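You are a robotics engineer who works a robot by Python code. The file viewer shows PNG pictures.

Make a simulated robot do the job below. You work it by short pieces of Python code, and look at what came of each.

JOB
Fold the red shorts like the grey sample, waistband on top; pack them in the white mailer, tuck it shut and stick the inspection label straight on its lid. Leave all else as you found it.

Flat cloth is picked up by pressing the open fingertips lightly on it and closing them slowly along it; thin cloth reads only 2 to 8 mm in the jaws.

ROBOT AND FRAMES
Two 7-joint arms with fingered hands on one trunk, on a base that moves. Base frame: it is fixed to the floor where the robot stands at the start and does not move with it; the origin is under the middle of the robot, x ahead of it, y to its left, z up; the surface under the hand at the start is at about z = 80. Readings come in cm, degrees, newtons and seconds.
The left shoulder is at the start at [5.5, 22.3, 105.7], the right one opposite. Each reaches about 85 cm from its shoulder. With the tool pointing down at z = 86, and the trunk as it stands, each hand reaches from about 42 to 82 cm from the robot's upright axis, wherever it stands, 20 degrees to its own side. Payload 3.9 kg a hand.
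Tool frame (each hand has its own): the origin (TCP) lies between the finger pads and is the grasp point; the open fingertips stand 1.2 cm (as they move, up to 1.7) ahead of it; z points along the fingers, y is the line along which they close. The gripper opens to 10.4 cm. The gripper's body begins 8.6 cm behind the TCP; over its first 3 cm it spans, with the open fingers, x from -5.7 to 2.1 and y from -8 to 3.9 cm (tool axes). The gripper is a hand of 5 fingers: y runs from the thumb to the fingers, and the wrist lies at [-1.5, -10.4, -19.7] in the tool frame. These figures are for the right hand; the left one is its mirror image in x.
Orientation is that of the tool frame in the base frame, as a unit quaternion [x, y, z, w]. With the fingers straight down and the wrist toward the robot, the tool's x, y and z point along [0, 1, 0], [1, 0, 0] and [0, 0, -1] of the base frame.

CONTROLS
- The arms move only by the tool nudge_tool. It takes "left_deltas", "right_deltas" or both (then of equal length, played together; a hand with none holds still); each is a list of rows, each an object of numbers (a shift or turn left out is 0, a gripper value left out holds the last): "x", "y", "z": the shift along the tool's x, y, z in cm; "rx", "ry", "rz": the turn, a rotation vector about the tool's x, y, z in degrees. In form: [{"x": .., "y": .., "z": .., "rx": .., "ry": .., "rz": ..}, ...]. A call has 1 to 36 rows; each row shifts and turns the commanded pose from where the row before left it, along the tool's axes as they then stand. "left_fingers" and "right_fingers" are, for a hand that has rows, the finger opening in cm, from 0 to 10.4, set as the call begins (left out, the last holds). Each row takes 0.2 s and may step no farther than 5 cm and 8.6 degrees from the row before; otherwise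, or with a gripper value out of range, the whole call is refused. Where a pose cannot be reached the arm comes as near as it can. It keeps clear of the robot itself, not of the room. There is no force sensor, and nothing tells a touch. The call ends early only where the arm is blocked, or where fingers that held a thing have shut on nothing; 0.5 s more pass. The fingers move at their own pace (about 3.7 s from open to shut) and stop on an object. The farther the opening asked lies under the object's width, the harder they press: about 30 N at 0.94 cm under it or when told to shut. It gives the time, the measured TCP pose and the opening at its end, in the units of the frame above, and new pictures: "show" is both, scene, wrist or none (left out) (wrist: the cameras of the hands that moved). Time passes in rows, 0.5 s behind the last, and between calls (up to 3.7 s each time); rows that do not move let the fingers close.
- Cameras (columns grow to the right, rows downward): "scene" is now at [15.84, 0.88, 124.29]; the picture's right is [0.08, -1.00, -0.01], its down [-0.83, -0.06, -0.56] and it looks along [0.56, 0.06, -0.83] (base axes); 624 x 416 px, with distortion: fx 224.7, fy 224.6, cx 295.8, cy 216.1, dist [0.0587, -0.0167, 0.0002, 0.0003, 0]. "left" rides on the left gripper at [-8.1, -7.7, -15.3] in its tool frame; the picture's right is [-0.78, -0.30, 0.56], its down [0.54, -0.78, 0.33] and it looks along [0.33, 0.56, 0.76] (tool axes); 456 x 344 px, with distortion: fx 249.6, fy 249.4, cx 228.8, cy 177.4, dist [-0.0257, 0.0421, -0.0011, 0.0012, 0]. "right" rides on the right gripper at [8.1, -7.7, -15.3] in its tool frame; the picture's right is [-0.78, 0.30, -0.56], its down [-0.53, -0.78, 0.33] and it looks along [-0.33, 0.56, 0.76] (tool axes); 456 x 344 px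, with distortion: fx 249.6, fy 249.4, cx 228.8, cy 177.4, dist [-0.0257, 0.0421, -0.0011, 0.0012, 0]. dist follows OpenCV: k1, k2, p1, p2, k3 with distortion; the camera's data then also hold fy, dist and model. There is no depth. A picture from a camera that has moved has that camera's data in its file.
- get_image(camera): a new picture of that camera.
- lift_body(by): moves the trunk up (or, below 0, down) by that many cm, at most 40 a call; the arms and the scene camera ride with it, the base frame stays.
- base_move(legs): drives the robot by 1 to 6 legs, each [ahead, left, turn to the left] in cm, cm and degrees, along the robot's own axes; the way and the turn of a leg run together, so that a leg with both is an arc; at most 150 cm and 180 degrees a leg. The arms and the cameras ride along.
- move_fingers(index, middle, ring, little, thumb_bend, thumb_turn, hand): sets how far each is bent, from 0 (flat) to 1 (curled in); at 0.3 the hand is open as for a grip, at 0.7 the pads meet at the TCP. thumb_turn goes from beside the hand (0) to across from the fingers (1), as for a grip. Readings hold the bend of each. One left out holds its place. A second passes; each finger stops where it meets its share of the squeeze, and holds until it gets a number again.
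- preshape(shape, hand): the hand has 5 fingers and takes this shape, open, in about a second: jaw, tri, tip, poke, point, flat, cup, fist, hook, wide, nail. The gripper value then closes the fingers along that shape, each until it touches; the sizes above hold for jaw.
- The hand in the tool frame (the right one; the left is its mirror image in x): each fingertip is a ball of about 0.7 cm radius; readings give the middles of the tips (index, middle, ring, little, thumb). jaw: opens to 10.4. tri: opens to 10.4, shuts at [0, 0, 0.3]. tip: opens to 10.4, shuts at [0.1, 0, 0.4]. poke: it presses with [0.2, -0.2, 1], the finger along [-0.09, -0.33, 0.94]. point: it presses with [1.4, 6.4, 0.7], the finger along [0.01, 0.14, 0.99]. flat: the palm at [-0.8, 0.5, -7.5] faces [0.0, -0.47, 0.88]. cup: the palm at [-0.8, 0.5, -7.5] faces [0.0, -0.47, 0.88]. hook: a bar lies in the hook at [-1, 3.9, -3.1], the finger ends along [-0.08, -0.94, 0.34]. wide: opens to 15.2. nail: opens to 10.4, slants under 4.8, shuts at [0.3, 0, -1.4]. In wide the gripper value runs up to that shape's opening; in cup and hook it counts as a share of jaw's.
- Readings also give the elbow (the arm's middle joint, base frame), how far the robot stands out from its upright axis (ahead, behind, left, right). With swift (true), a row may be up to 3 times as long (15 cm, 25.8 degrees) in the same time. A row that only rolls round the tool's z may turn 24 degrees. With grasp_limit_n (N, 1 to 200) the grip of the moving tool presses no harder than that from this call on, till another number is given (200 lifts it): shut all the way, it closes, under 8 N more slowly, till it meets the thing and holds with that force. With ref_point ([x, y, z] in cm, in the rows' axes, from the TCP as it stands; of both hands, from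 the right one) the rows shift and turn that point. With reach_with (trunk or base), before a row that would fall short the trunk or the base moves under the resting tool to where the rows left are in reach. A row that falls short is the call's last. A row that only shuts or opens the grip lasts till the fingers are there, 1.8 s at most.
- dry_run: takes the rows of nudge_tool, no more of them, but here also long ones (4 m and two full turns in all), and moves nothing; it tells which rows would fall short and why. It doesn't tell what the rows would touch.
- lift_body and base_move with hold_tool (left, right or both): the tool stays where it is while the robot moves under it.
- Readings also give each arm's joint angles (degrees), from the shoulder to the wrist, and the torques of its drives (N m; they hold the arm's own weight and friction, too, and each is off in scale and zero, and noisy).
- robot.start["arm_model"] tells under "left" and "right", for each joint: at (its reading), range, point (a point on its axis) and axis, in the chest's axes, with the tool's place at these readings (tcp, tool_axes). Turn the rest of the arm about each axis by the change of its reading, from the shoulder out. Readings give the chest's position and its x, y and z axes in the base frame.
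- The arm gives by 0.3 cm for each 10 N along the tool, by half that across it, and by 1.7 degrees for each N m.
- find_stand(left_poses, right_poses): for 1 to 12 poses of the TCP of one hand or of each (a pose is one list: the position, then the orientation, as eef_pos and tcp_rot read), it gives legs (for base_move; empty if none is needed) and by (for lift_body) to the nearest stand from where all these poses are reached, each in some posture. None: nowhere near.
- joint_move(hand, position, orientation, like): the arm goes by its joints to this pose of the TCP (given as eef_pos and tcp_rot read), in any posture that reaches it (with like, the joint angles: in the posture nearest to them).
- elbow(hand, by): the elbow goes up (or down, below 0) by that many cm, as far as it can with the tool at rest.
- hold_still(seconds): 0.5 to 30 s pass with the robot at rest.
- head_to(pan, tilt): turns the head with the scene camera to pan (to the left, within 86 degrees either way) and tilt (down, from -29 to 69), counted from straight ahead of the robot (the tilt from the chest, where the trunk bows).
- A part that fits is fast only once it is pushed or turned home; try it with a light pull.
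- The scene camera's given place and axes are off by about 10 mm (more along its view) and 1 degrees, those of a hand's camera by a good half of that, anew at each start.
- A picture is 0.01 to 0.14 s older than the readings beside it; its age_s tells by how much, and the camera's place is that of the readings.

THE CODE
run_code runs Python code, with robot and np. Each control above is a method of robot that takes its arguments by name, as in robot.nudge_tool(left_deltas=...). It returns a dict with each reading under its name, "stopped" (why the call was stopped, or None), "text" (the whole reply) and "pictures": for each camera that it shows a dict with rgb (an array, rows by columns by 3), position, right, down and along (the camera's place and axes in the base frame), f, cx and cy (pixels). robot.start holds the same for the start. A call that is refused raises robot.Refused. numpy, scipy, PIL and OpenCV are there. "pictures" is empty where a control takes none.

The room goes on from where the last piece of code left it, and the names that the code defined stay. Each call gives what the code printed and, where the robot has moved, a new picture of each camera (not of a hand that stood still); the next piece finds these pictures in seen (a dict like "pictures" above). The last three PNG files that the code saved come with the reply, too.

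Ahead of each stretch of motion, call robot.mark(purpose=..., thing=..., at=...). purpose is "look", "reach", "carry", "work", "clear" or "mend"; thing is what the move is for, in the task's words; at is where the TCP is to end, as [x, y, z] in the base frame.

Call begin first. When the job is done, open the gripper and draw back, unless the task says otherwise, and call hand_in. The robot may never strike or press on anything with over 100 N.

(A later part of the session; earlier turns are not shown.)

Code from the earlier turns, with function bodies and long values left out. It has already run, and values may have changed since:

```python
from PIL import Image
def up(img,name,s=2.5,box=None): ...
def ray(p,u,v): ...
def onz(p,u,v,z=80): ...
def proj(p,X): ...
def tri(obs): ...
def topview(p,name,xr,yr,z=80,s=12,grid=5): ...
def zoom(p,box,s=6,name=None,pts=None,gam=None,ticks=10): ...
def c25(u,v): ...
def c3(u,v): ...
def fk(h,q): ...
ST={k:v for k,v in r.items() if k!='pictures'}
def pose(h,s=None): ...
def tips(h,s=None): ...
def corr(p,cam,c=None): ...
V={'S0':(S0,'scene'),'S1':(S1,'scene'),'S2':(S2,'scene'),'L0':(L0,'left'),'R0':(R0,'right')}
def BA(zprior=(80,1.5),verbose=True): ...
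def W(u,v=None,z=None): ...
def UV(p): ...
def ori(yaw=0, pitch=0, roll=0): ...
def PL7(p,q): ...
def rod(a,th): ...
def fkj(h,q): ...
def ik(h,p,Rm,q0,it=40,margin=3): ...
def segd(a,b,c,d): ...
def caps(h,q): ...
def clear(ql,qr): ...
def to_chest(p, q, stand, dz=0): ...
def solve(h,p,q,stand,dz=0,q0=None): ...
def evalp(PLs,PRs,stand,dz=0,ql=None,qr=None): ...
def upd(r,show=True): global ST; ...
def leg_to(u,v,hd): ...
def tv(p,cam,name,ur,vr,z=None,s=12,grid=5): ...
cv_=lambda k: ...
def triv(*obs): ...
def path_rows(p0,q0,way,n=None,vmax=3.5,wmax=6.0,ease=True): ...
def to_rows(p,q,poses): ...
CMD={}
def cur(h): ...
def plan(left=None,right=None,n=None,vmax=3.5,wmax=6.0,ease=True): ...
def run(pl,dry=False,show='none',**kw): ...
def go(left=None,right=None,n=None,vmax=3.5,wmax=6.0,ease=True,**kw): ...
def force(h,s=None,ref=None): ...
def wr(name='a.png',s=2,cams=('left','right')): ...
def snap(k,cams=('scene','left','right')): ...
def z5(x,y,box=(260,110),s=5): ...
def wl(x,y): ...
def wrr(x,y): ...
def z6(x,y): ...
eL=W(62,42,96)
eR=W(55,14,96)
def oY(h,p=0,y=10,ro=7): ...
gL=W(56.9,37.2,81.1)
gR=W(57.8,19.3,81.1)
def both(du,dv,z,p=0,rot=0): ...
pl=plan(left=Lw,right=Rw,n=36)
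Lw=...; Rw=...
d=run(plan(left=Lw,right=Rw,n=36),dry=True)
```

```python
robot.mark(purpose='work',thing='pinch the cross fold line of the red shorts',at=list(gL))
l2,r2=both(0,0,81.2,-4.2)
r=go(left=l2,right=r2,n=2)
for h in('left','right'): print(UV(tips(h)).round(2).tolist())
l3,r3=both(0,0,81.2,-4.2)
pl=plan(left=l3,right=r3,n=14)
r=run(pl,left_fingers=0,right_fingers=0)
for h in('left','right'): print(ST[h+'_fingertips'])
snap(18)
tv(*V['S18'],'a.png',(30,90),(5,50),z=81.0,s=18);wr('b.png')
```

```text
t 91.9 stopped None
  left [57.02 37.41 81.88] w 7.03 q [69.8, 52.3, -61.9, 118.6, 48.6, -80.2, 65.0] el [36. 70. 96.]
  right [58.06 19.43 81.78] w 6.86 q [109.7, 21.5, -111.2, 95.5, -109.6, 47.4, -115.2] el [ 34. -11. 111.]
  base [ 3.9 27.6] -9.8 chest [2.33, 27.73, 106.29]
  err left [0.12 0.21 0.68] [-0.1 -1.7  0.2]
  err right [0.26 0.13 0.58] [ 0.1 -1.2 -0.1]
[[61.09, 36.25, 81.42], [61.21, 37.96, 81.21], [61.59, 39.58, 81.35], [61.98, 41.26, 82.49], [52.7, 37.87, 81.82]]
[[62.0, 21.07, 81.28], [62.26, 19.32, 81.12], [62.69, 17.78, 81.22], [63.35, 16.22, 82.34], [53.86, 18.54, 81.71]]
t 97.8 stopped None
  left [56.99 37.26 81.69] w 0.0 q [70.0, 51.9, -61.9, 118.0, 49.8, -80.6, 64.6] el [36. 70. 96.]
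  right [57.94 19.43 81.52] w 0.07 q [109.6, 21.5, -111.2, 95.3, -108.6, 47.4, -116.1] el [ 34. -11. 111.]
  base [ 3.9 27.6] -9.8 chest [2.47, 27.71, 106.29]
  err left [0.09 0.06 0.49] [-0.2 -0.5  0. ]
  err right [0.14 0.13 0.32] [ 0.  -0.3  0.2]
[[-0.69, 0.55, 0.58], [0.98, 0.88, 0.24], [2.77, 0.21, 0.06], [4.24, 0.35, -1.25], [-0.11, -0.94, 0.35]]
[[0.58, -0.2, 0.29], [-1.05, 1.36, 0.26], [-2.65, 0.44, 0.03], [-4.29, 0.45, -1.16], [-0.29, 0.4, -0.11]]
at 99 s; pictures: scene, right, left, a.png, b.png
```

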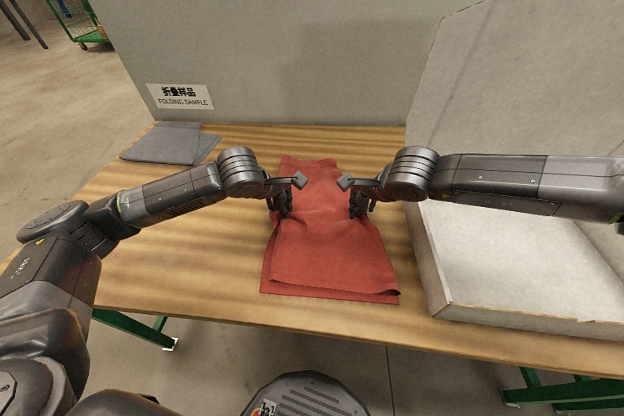

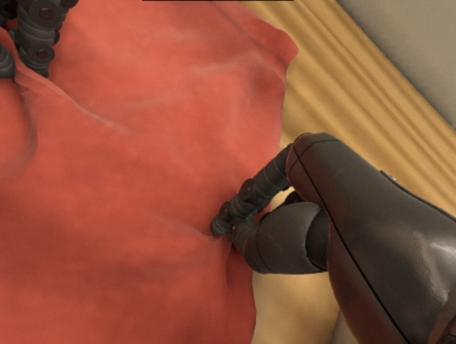

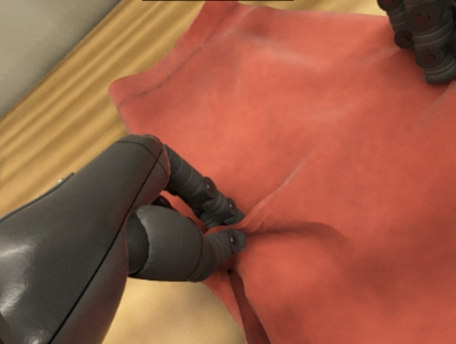

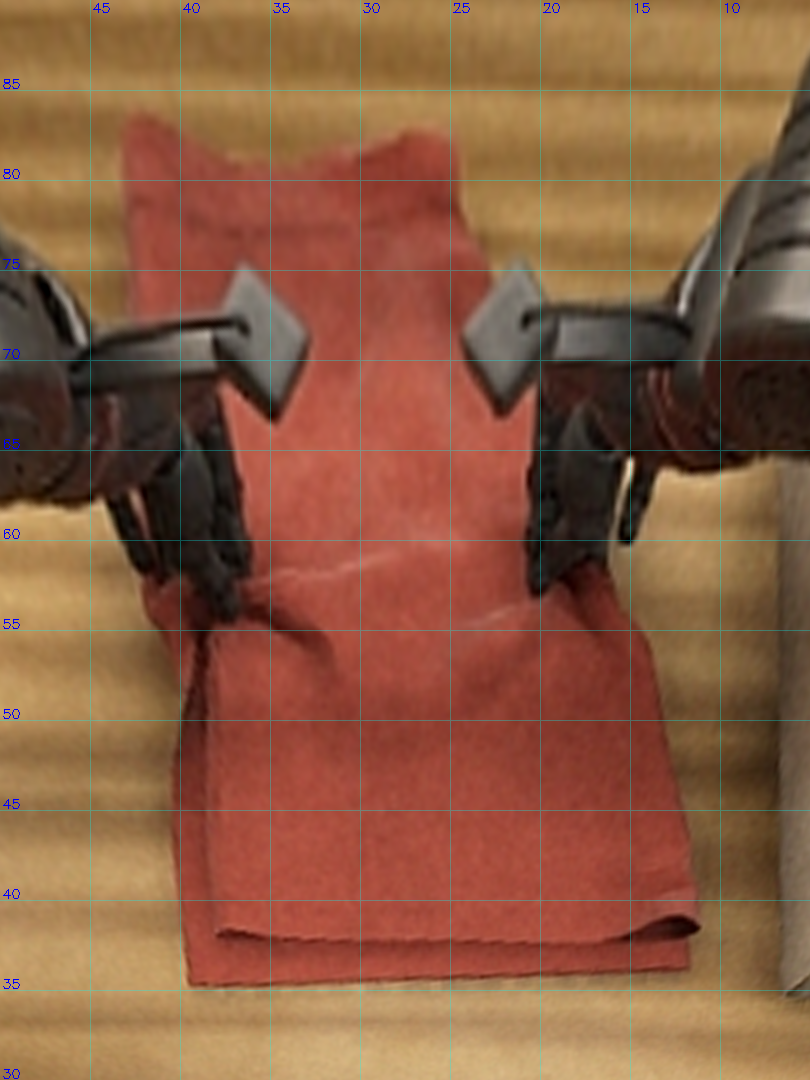

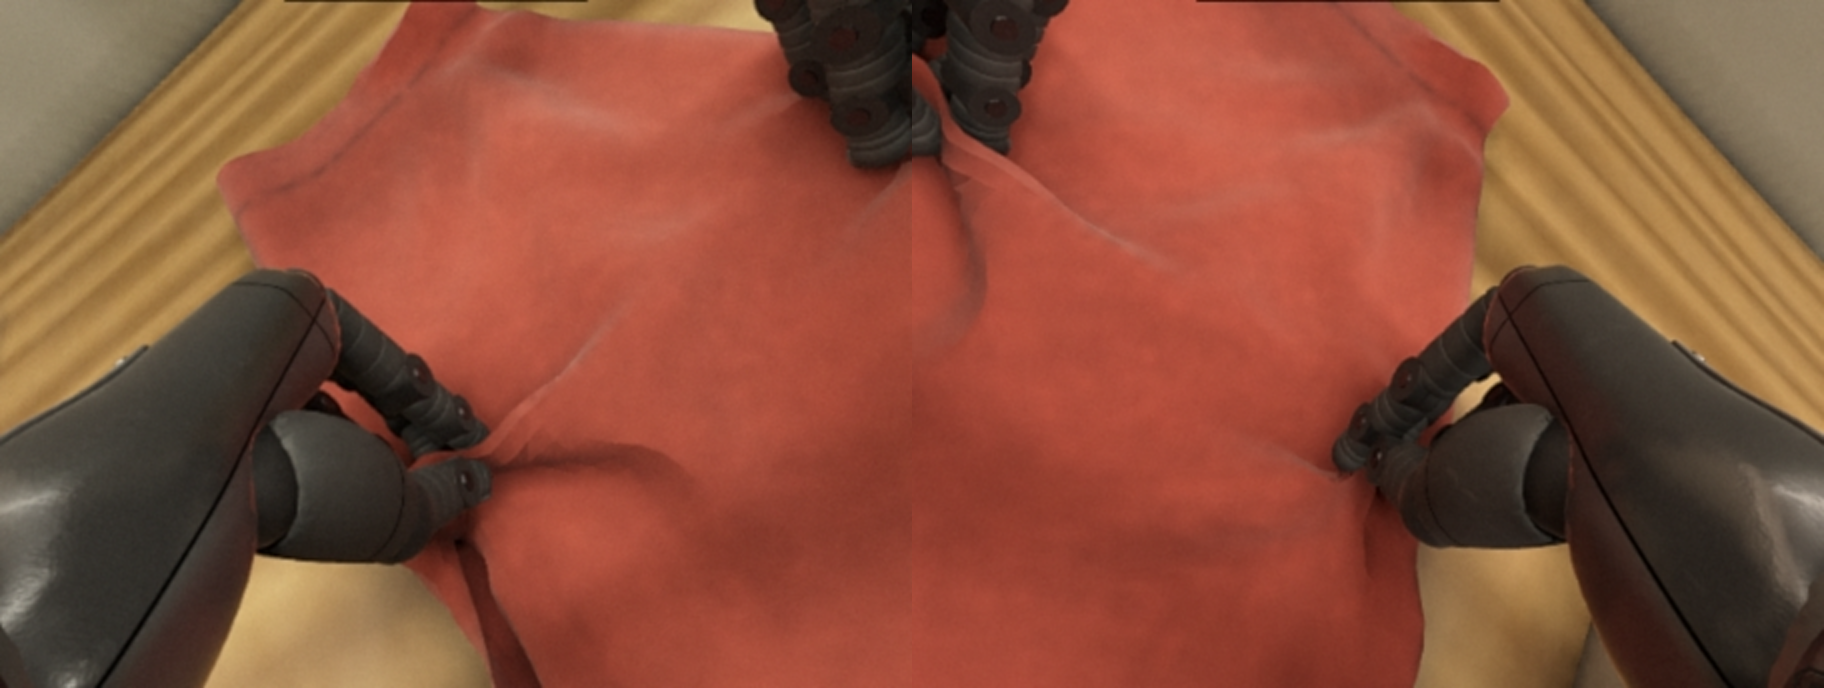

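```python
def both(du,dv,z,p=0,rot=0):
    return [(W(55.9+du+rot,36.8+dv,z),oY('left',p))],[(W(56.8+du-rot,19.2+dv,z),oY('right',p))]
robot.mark(purpose='mend',thing='grip the cross fold line of the red shorts anew',at=list(W(55.9,36.8,81.2)))
l1,r1=both(0.3,0,83.8,1)
pl=plan(left=l1,right=r1,n=6)
for h in pl: pl[h]=[cur(h)]*2+pl[h]+[pl[h][-1]]*3
keep=dict(CMD)
for h in pl: CMD[h]=pl[h][-1]
l2,r2=both(0,0,81.15,1.5);p2=plan(left=l2,right=r2,n=4);CMD.update(keep)
for h in pl: pl[h]+=p2[h]
r=run(pl,left_fingers=7,right_fingers=7)
for h in('left','right'): print(UV(tips(h)).round(2).tolist())
snap(19)
tv(*V['S19'],'a.png',(30,90),(5,50),z=81.0,s=18);wr('b.png')
```

```text
t 102.9 stopped None
  left [55.92 36.98 81.61] w 6.9 q [67.0, 53.4, -62.1, 123.9, 41.9, -79.8, 69.5] el [35. 70. 95.]
  right [56.95 19.28 81.54] w 6.73 q [108.7, 24.7, -111.1, 102.4, -121.4, 47.3, -105.5] el [ 33. -12. 110.]
  base [ 3.9 27.6] -9.8 chest [2.44, 27.71, 106.31]
  err left [0.02 0.18 0.46] [-0.3 -0.3 -0. ]
  err right [0.15 0.08 0.39] [ 0.1 -0.1  0. ]
[[60.0, 35.86, 81.48], [60.34, 37.54, 81.17], [60.49, 39.2, 81.38], [60.45, 40.79, 82.44], [51.7, 37.41, 81.24]]
[[60.89, 20.85, 81.39], [61.33, 19.15, 81.22], [61.78, 17.64, 81.28], [62.34, 15.85, 82.44], [52.88, 18.37, 81.08]]
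at 103 s; pictures: scene, right, left, a.png, b.png
```

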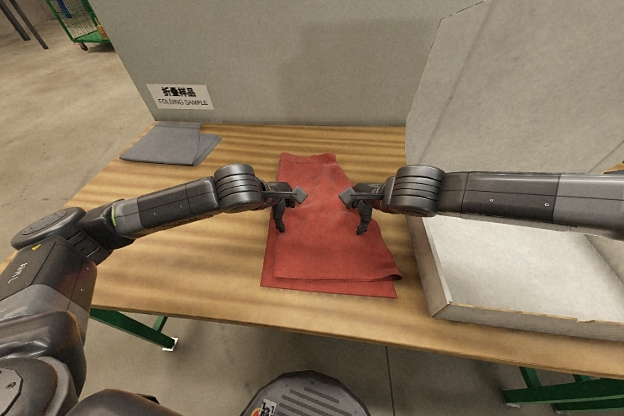

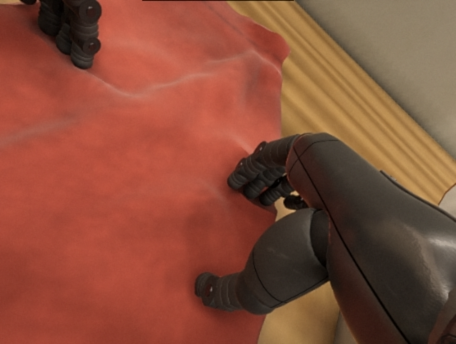

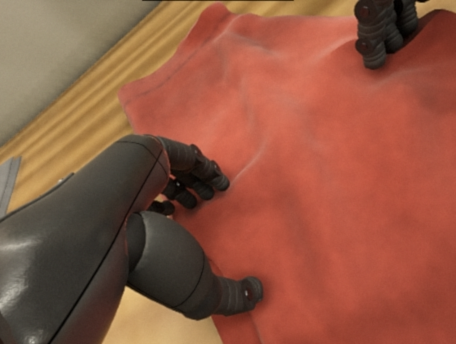

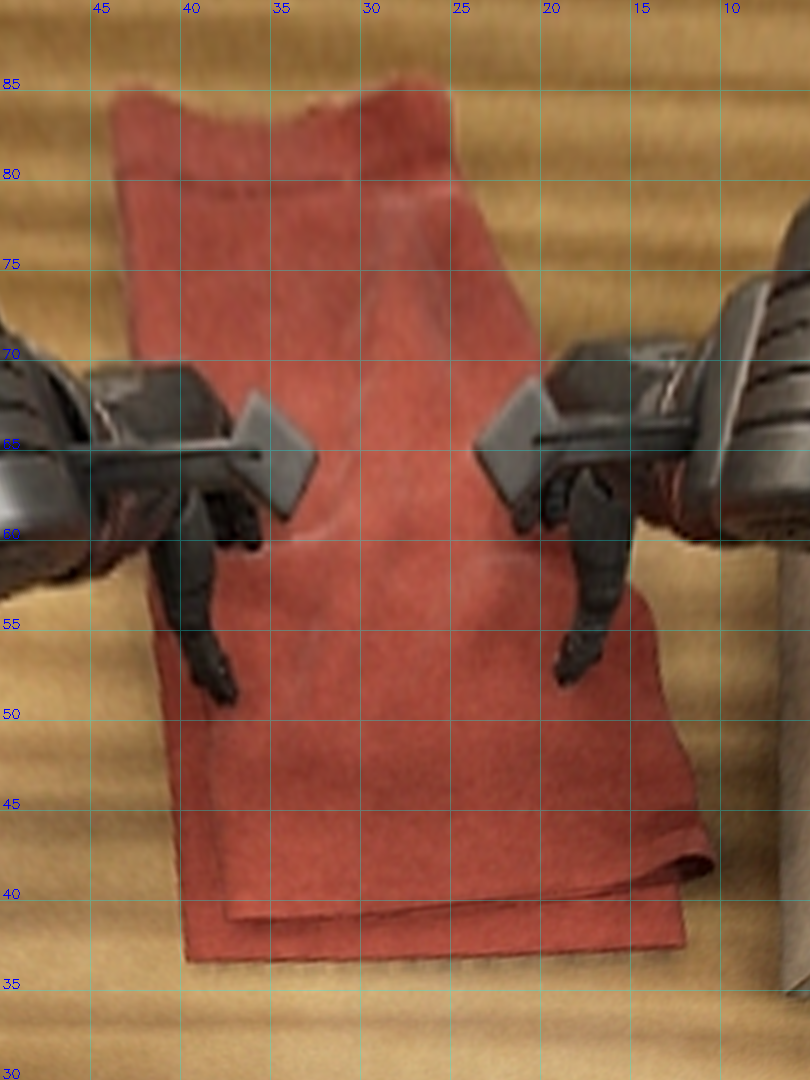

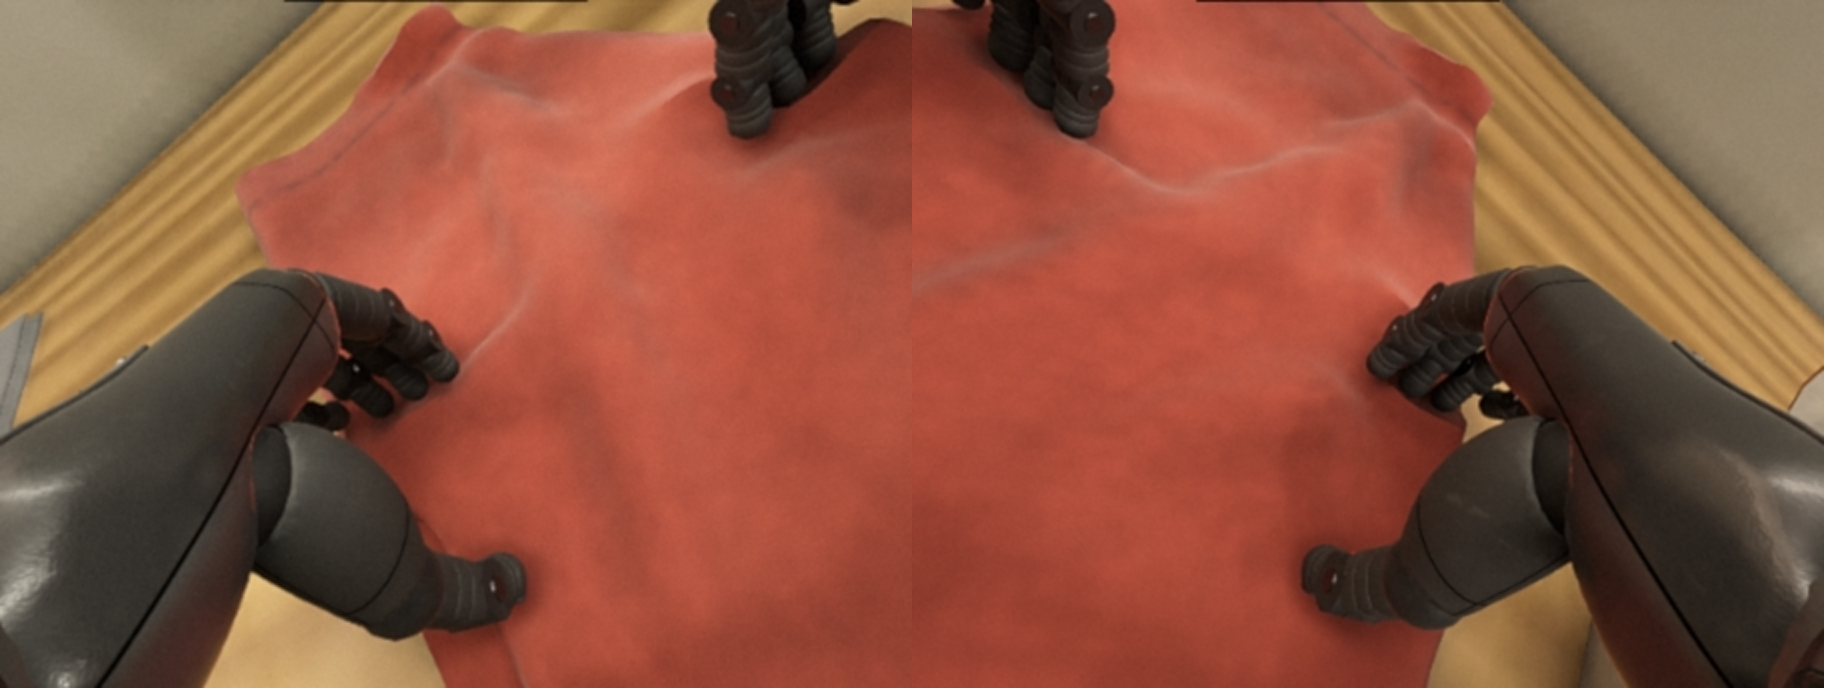

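```python
for z in (81,81.5,82): print(z,UV(onz(cv_('S19'),401.5,278,z)).round(1),UV(onz(cv_('S19'),392,275,z)).round(1))
oR=ori(14,13,-18);gR=W(42.6,12.6,82.1)
robot.mark(purpose='mend',thing='upper hem corner of the red shorts',at=list(gR))
pl=plan(right=[(W(55.5,18.8,85),oY('right',3)),(W(44,14,87),ori(14,10,-12)),(gR+W(-1.0,0,1.6),oR)],n=13)
d=run(pl,dry=True)
if 'every row' in d['text']:
    r=run(pl,right_fingers=4.5) if False else None
    # lift off before the fingers move, so that they do not drag the cloth
    a={'right':pl['right'][:3]};b={'right':pl['right'][3:]}
    run(a);r=run(b,right_fingers=4.5)
    print(UV(tips('right')).round(2).tolist())
    snap(20);wr(s=3,cams=('right',))
```

```text
81 [41.7 10.4 81. ] [42.2 12.2 81. ]
81.5 [41.5 10.5 81.5] [41.9 12.3 81.5]
82 [41.2 10.7 82. ] [41.7 12.5 82. ]
13 rows: right hand would fall short: row 13 (row 13: joint 4 at its end (1 is at the shoulder); short by 0.5 cm and 1.0 degrees; the last pose is in reach with the trunk moved by 5.0 cm; with reach_with the robot looks for a place from which the rows are in reach)
right fingertips at the last pose, as now bent (base frame): [[43.7, 19.4, 84.1], [44.2, 17.9, 84.7], [44.7, 16.6, 85.5], [45.0, 15.4, 87.2], [36.4, 15.5, 82.6]]
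at 103 s; pictures: scene
```

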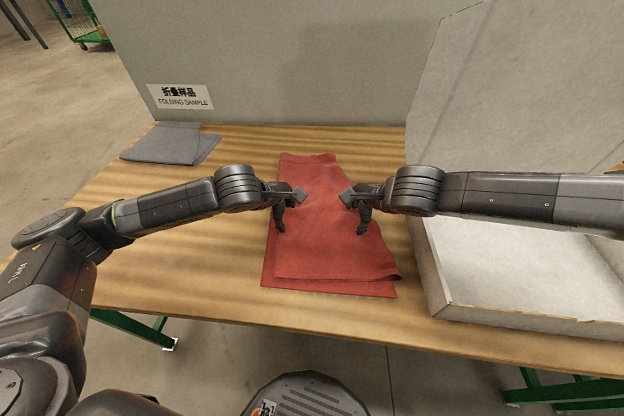

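```python
oR=ori(14,8,-18);gR=W(42.7,12.8,81.95)
pl=plan(right=[(W(55.5,18.8,85),oY('right',3)),(W(45,14,87),ori(14,7,-12)),(gR+W(-0.6,0,2.0),oR)],n=13)
d=run(pl,dry=True)
if 'every row' in d['text']:
    r=run(pl)
    print(UV(tips('right')).round(2).tolist())
    snap(20);wr(s=3,cams=('right',))
```

```text
13 rows: every row is in reach
right fingertips at the last pose, as now bent (base frame): [[44.2, 19.5, 84.0], [44.8, 18.0, 84.6], [45.3, 16.7, 85.4], [45.6, 15.6, 87.2], [36.7, 15.8, 83.2]]
t 105.9 stopped None
  left [55.96 36.92 81.63] w 6.96 q [67.1, 53.3, -62.1, 123.9, 41.9, -79.8, 69.4] el [35. 70. 95.]
  right [42.15 12.85 84.02] w 7.13 q [119.6, 26.6, -119.2, 141.0, -139.8, 82.0, -86.0] el [ 31. -13. 115.]
  base [ 3.9 27.6] -9.8 chest [2.47, 27.7, 106.29]
  err right [0.05 0.05 0.07] [-0.1  0.1 -0.1]
[[46.05, 14.5, 84.04], [46.49, 13.01, 84.6], [46.89, 11.56, 85.37], [47.18, 10.53, 87.18], [38.14, 11.6, 83.24]]
at 106 s; pictures: scene, right, a.png
```

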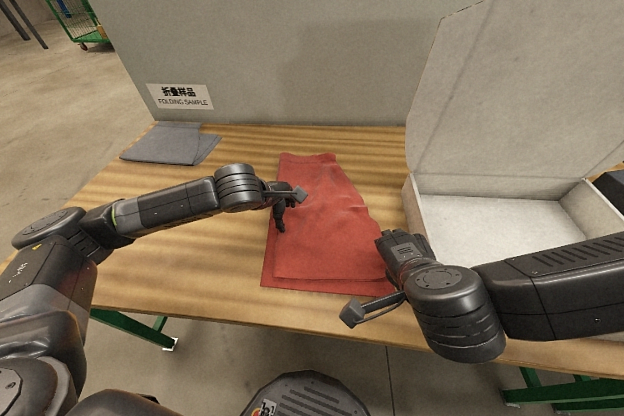

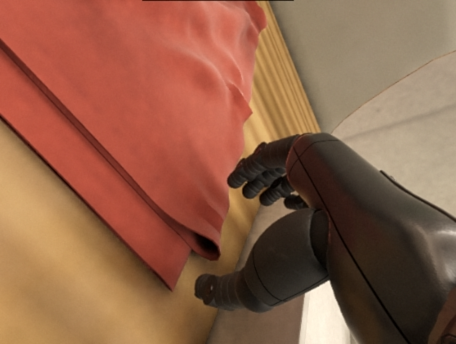

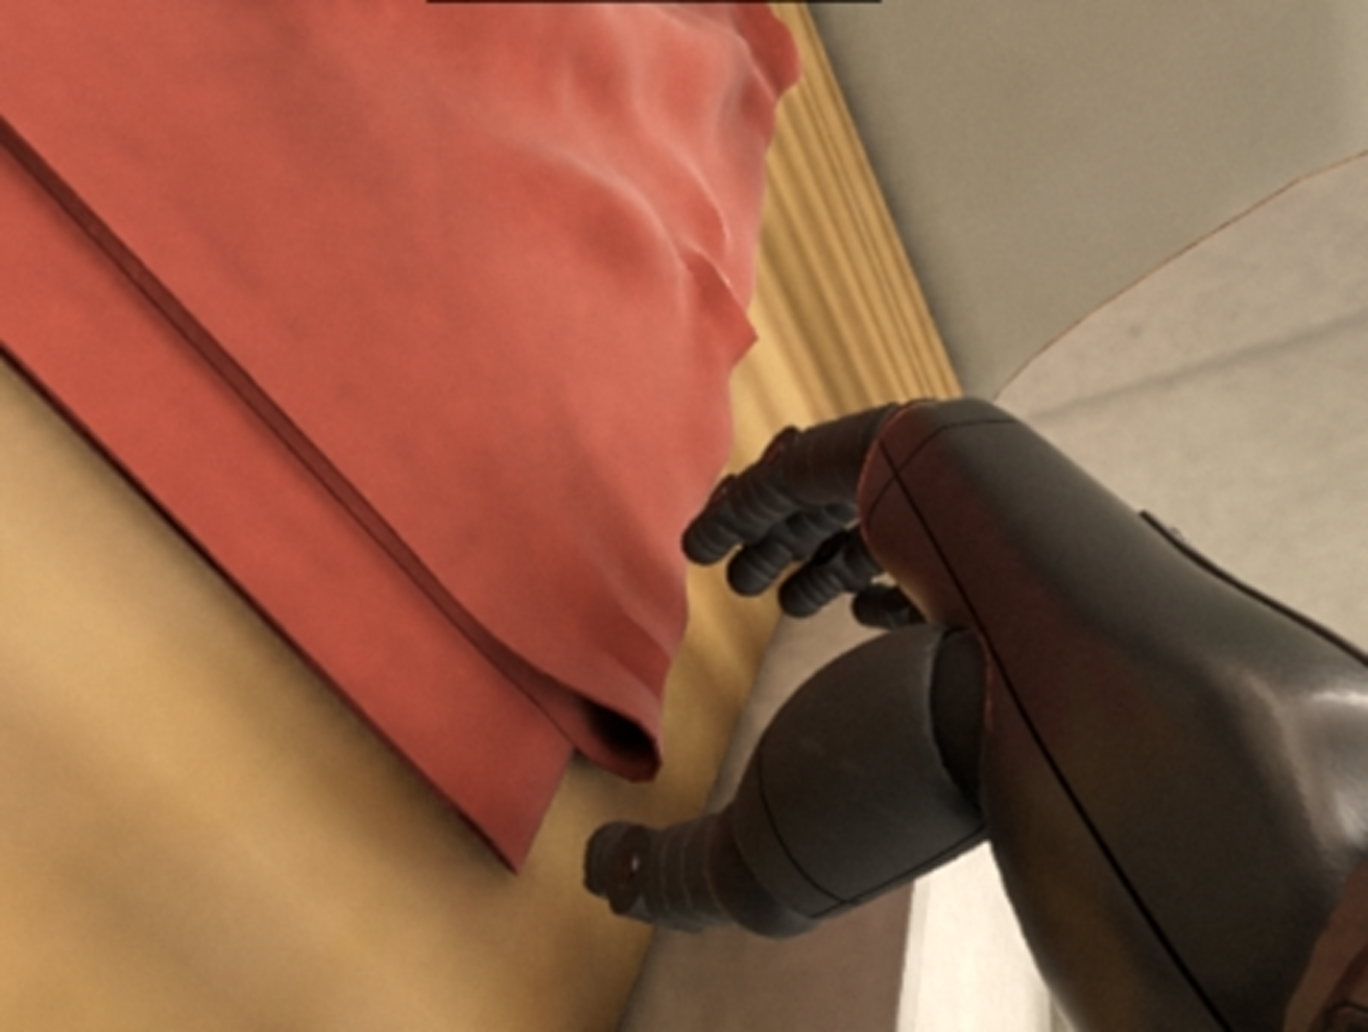

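```python
print(triv(('S19',(402,278.5)),('R20',(219.7,255))),triv(('S19',(393,274.5)),('R20',(208,238))))
gR=W(43.2,12.2,81.9)
pl=plan(right=[(W(42.4,12.3,82.1),oR),(gR,oR)],n=8);pl['right']+=[pl['right'][-1]]*6
r=run(pl,right_fingers=0)
print(ST['right_fingertips']);wr(s=3,cams=('right',))
```

```text
(array([41. , 10.9, 82.6]), [0.17, 0.17]) (array([41.9, 12.2, 81.8]), [0.01, 0.01])
t 109.2 stopped None
  left [55.97 36.93 81.62] w 6.96 q [67.1, 53.3, -62.1, 123.8, 42.0, -79.8, 69.4] el [35. 70. 95.]
  right [43.27 12.17 81.99] w 0.0 q [116.9, 27.4, -122.0, 138.6, -144.2, 80.1, -86.7] el [ 32. -14. 114.]
  base [ 3.9 27.6] -9.8 chest [2.47, 27.7, 106.29]
  err right [ 0.07 -0.03  0.09] [-0.1  0.1 -0.1]
[[0.75, 0.27, 0.38], [-1.24, -0.15, 0.31], [-2.89, 0.01, -0.01], [-4.37, 0.07, -1.27], [0.04, -0.45, 0.25]]
at 109 s; pictures: scene, right, a.png
```

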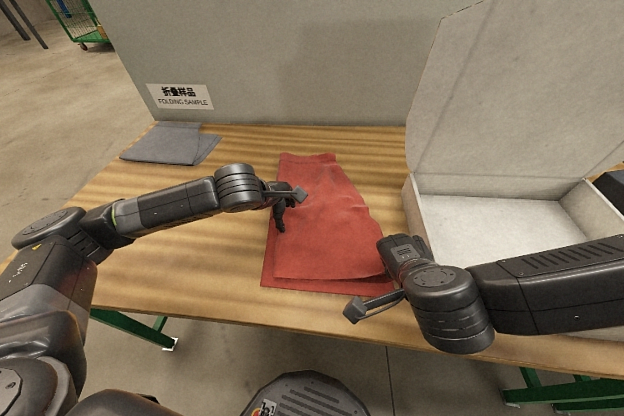

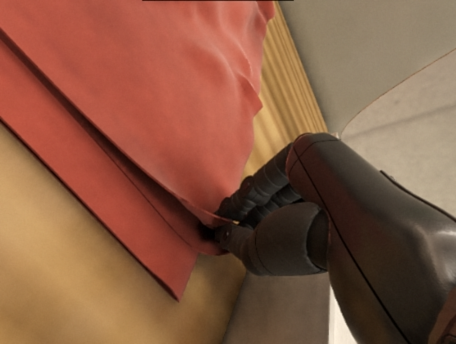

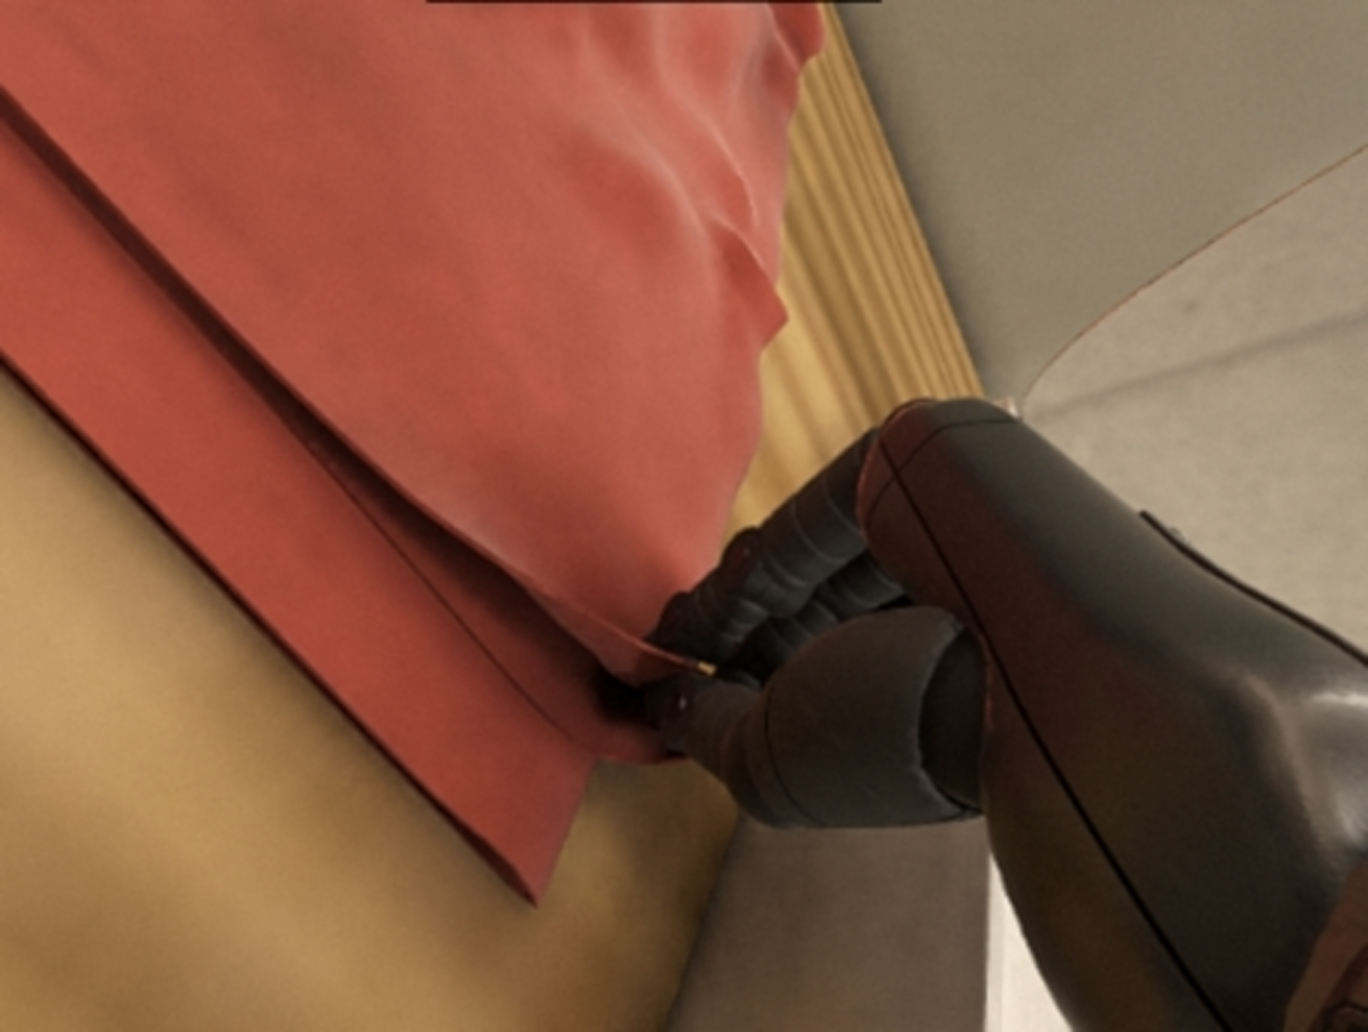

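```python
r=go(right=[(W(39.4,13.5,82.8),ori(16,3,-18))],n=5)
l2,r2=both(0.8,0,84.5,1.5)
pl=plan(right=[(W(39.4,13.6,87),ori(15,2,-15)),(W(52,18,88),oY('right',1.5))]+r2,n=13)
pl['right']=[cur('right')]*5+pl['right']
r=run(pl,right_fingers=7)
snap(21)
tv(*V['S21'],'a.png',(30,90),(5,50),z=81.0,s=18);wr('b.png')
```

```text
t 111.3 stopped None
  left [55.97 36.95 81.65] w 7.16 q [67.2, 53.3, -62.0, 123.7, 42.2, -79.9, 69.4] el [35. 70. 95.]
  right [39.53 13.5  82.84] w 0.0 q [118.4, 24.3, -118.0, 142.3, -135.1, 83.4, -85.6] el [ 32. -12. 115.]
  base [ 3.9 27.6] -9.8 chest [2.48, 27.71, 106.29]
  err right [ 0.13 -0.    0.04] [-0.   0.2 -0.2]
t 116.0 stopped None
  left [55.95 36.94 81.65] w 7.13 q [68.4, 53.7, -63.3, 124.0, 42.5, -79.5, 70.0] el [36. 70. 96.]
  right [57.71 19.26 84.59] w 7.06 q [111.5, 24.7, -108.7, 101.3, -115.3, 49.3, -110.0] el [ 33. -12. 111.]
  base [ 3.9 27.6] -9.8 chest [2.55, 27.71, 106.2]
  err right [0.11 0.06 0.09] [-0.2  0.1 -0.1]
at 116 s; pictures: scene, right, a.png, b.png
```

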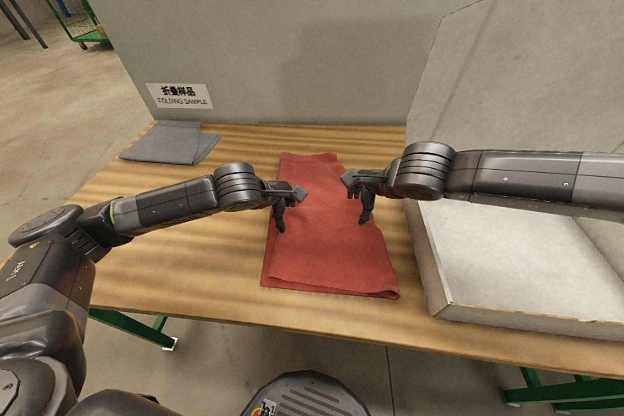

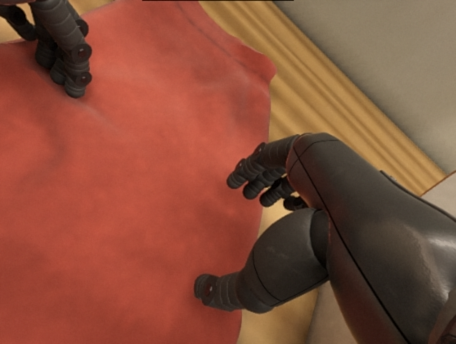

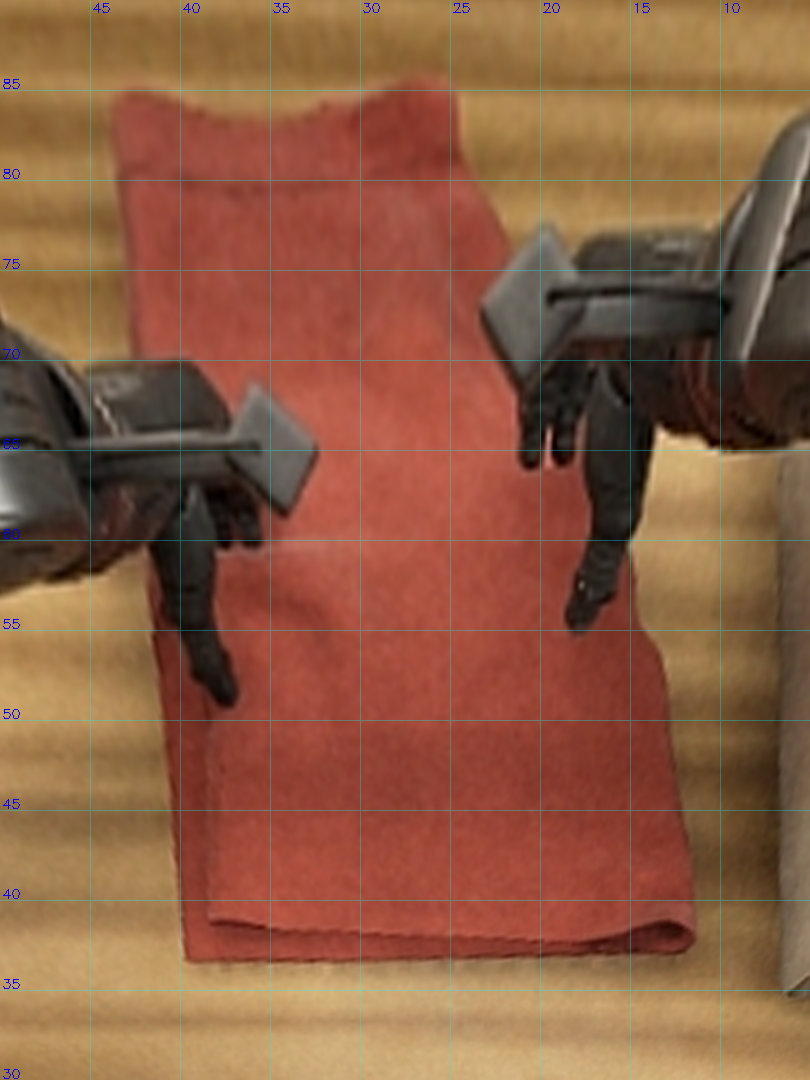

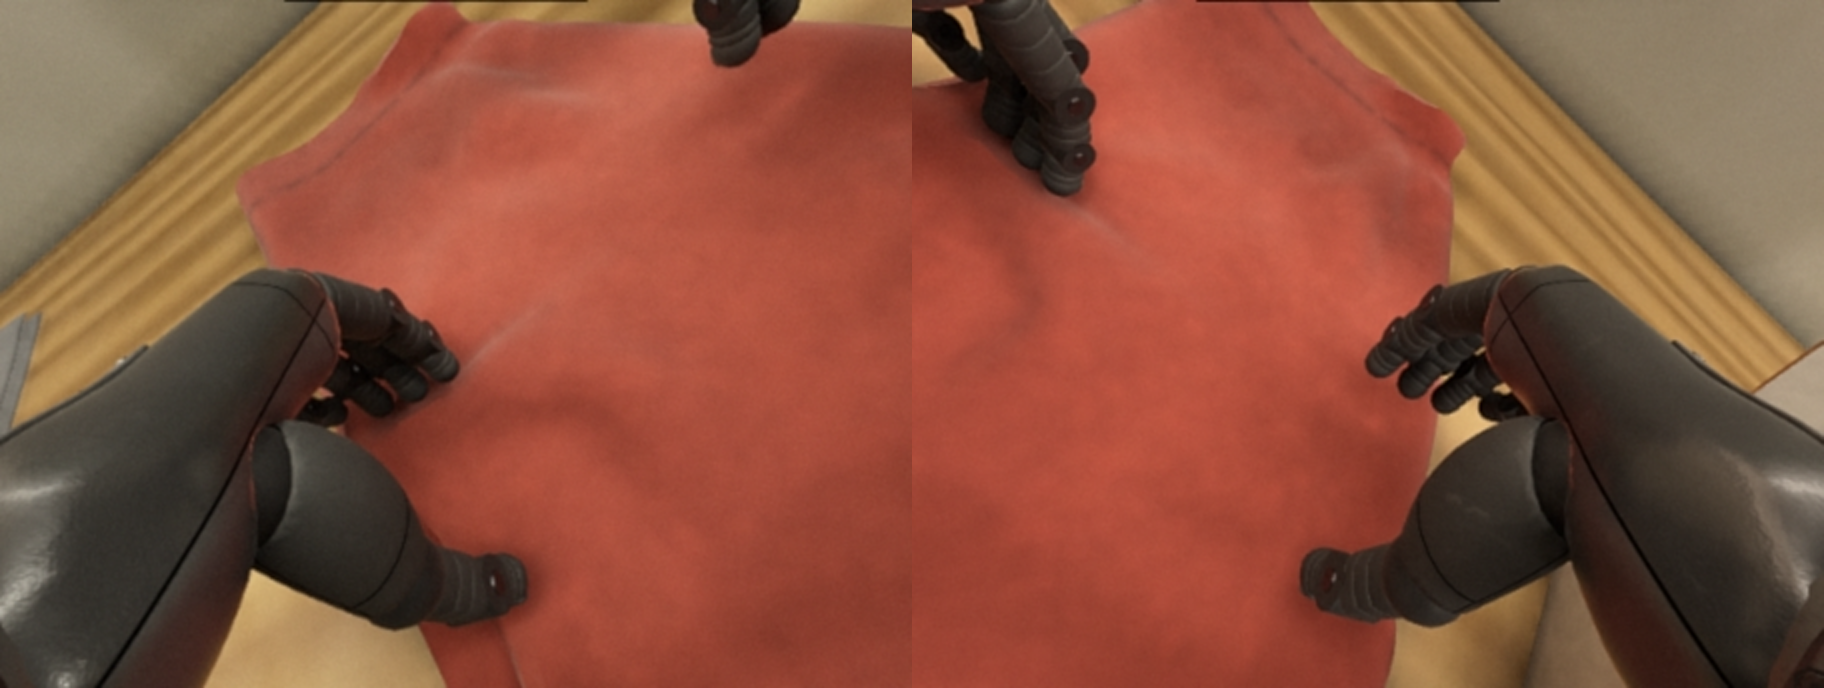

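```python
def both(du,dv,z,p=0,rot=0):
    return [(W(56.7+du+rot,36.8+dv,z),oY('left',p))],[(W(57.4-rot+du,19.0+dv,z),oY('right',p))]
robot.mark(purpose='work',thing='pinch the cross fold line of the red shorts',at=list(W(56.7,36.8,81.1)))
l2,r2=both(0,0,81.1,1.5)
r=go(left=[(W(55.9,36.8,82.4),oY('left',1.5)),(W(56.7,36.8,82.4),oY('left',1.5))]+l2,right=r2,n=6)
for h in('left','right'): print(UV(tips(h)).round(2).tolist())
l3,r3=both(0,0,81.1,2.5)
r=run(plan(left=l3,right=r3,n=14),left_fingers=0,right_fingers=0)
for h in('left','right'): print(ST[h+'_fingertips'])
snap(22)
tv(*V['S22'],'a.png',(30,90),(5,50),z=81.0,s=18);wr('b.png')
```

```text
t 117.6 stopped None
  left [56.7  36.97 81.62] w 6.86 q [68.3, 53.1, -62.9, 122.3, 42.6, -78.9, 68.9] el [36. 70. 96.]
  right [57.52 19.06 81.56] w 7.0 q [107.9, 24.8, -109.9, 101.2, -120.5, 47.7, -107.5] el [ 33. -12. 110.]
  base [ 3.9 27.6] -9.8 chest [2.45, 27.72, 106.22]
  err left [0.   0.17 0.52] [-0.3 -0.2  0.1]
  err right [0.12 0.06 0.46] [-0.  -0.  -0.1]
[[60.79, 35.87, 81.48], [61.01, 37.44, 81.25], [61.2, 39.08, 81.24], [61.54, 40.72, 82.4], [52.48, 37.39, 81.27]]
[[61.49, 20.64, 81.31], [61.88, 19.01, 81.13], [62.28, 17.38, 81.36], [62.66, 15.73, 82.45], [53.28, 18.27, 81.14]]
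t 123.9 stopped None
  left [56.72 36.89 81.86] w 0.03 q [68.2, 53.1, -62.9, 123.0, 41.0, -79.0, 69.6] el [36. 70. 96.]
  right [57.41 19.16 81.63] w 0.2 q [107.6, 25.2, -109.8, 102.0, -122.3, 47.4, -106.4] el [ 33. -13. 109.]
  base [ 3.9 27.6] -9.8 chest [2.39, 27.72, 106.2]
  err left [0.02 0.09 0.76] [-0.  -0.5  0.1]
  err right [0.01 0.16 0.53] [ 0.1 -0.   0.3]
[[-0.66, 0.35, 0.38], [1.08, 0.24, 0.33], [2.76, -0.07, -0.06], [4.28, 4.17, -1.26], [-0.08, -1.7, 0.2]]
[[0.65, 0.21, 0.4], [-0.95, 0.42, 0.25], [-2.8, -0.06, 0.11], [-4.23, 3.83, -1.13], [0.01, -1.63, 0.33]]
at 124 s; pictures: scene, right, left, a.png, b.png
```

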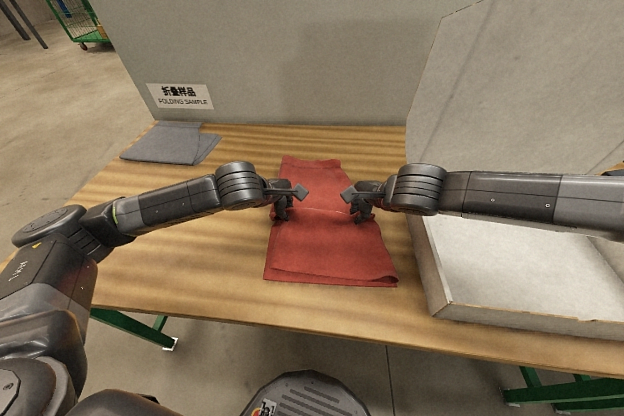

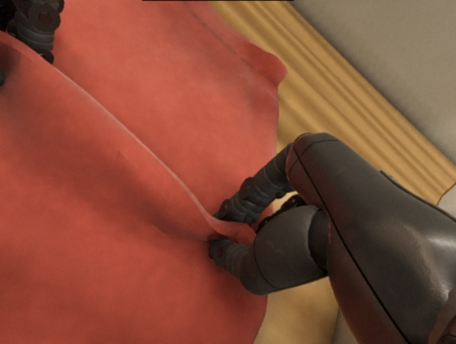

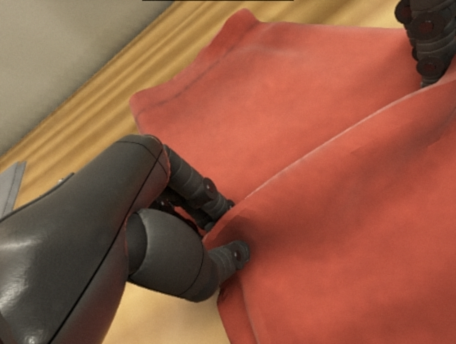

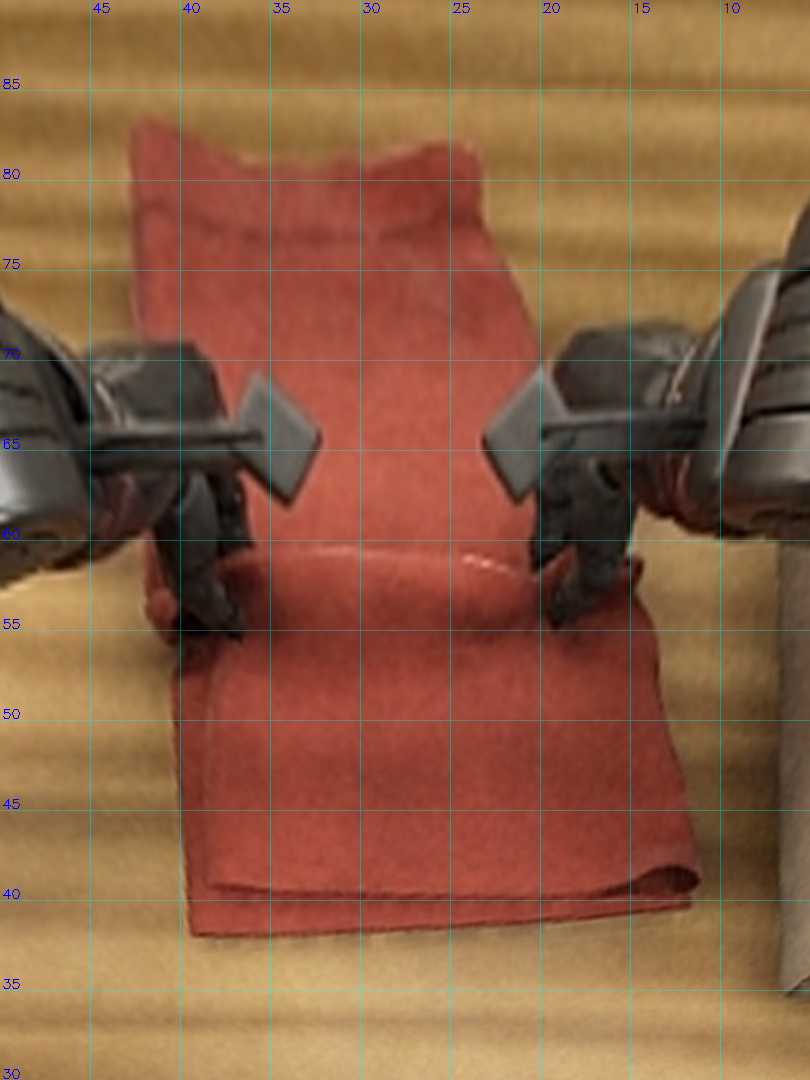

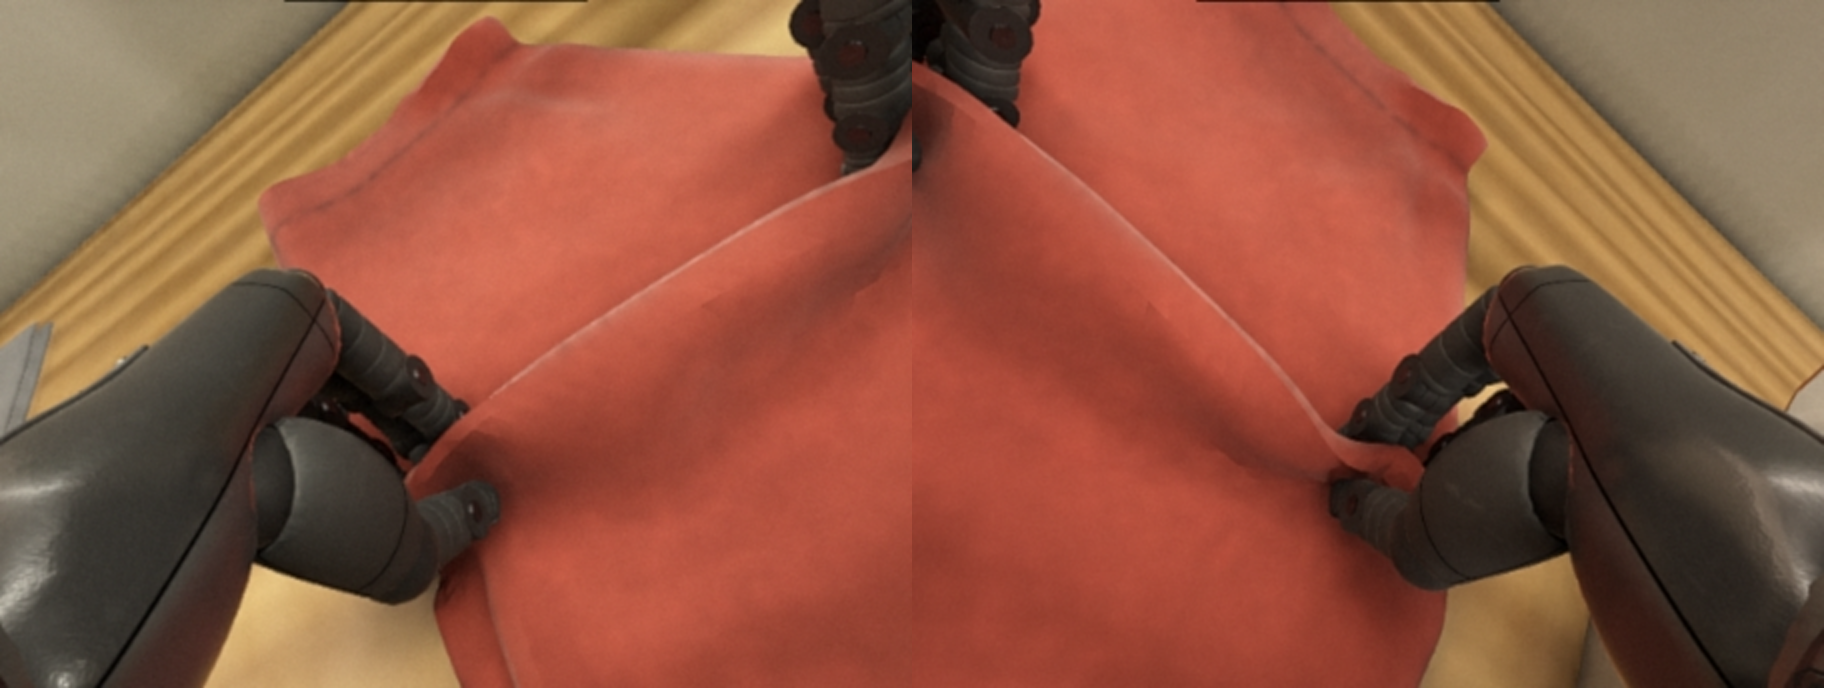

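```python
Lw=[];Rw=[]
for a in ((1,1.5,86,3),(7,5,95,12),(15,6,103.5,22)):
    l,r_=both(*a);Lw+=l;Rw+=r_
pl=plan(left=Lw,right=Rw,n=16)
d=run(pl,dry=True)
if 'every row' in d['text']:
    robot.mark(purpose='work',thing='fold the red shorts across',at=list(Lw[-1][0]))
    r=run(pl)
    snap(23);zoom(V['S23'][0],(190,60,430,280),5,'a.png',gam=1);wr('b.png')
```

```text
16 rows: every row is in reach
left fingertips at the last pose, as now bent (base frame): [[66.8, 50.0, 103.4], [66.8, 51.8, 103.1], [66.5, 53.5, 103.2], [69.8, 55.3, 105.6], [64.9, 50.5, 102.7]]
right fingertips at the last pose, as now bent (base frame): [[69.3, 33.8, 103.4], [70.0, 32.2, 103.3], [70.2, 30.4, 103.1], [73.6, 29.8, 105.6], [67.9, 32.6, 102.7]]
t 128.2 stopped None
  left [ 71.67  43.02 103.49] w 0.0 q [88.5, 51.2, -52.5, 100.4, 49.2, -74.0, 47.8] el [ 39.  69. 103.]
  right [ 72.49  25.05 103.58] w 0.0 q [119.0, 9.3, -99.2, 70.3, -110.9, 44.6, -121.7] el [ 35.  -4. 116.]
  base [ 3.9 27.6] -9.8 chest [2.69, 27.8, 106.26]
  err left [-0.03  0.22 -0.01] [-0.3  0.1 -0.3]
  err right [0.09 0.05 0.08] [0.1 0.1 0. ]
at 129 s; pictures: scene, right, left, a.png, b.png
```

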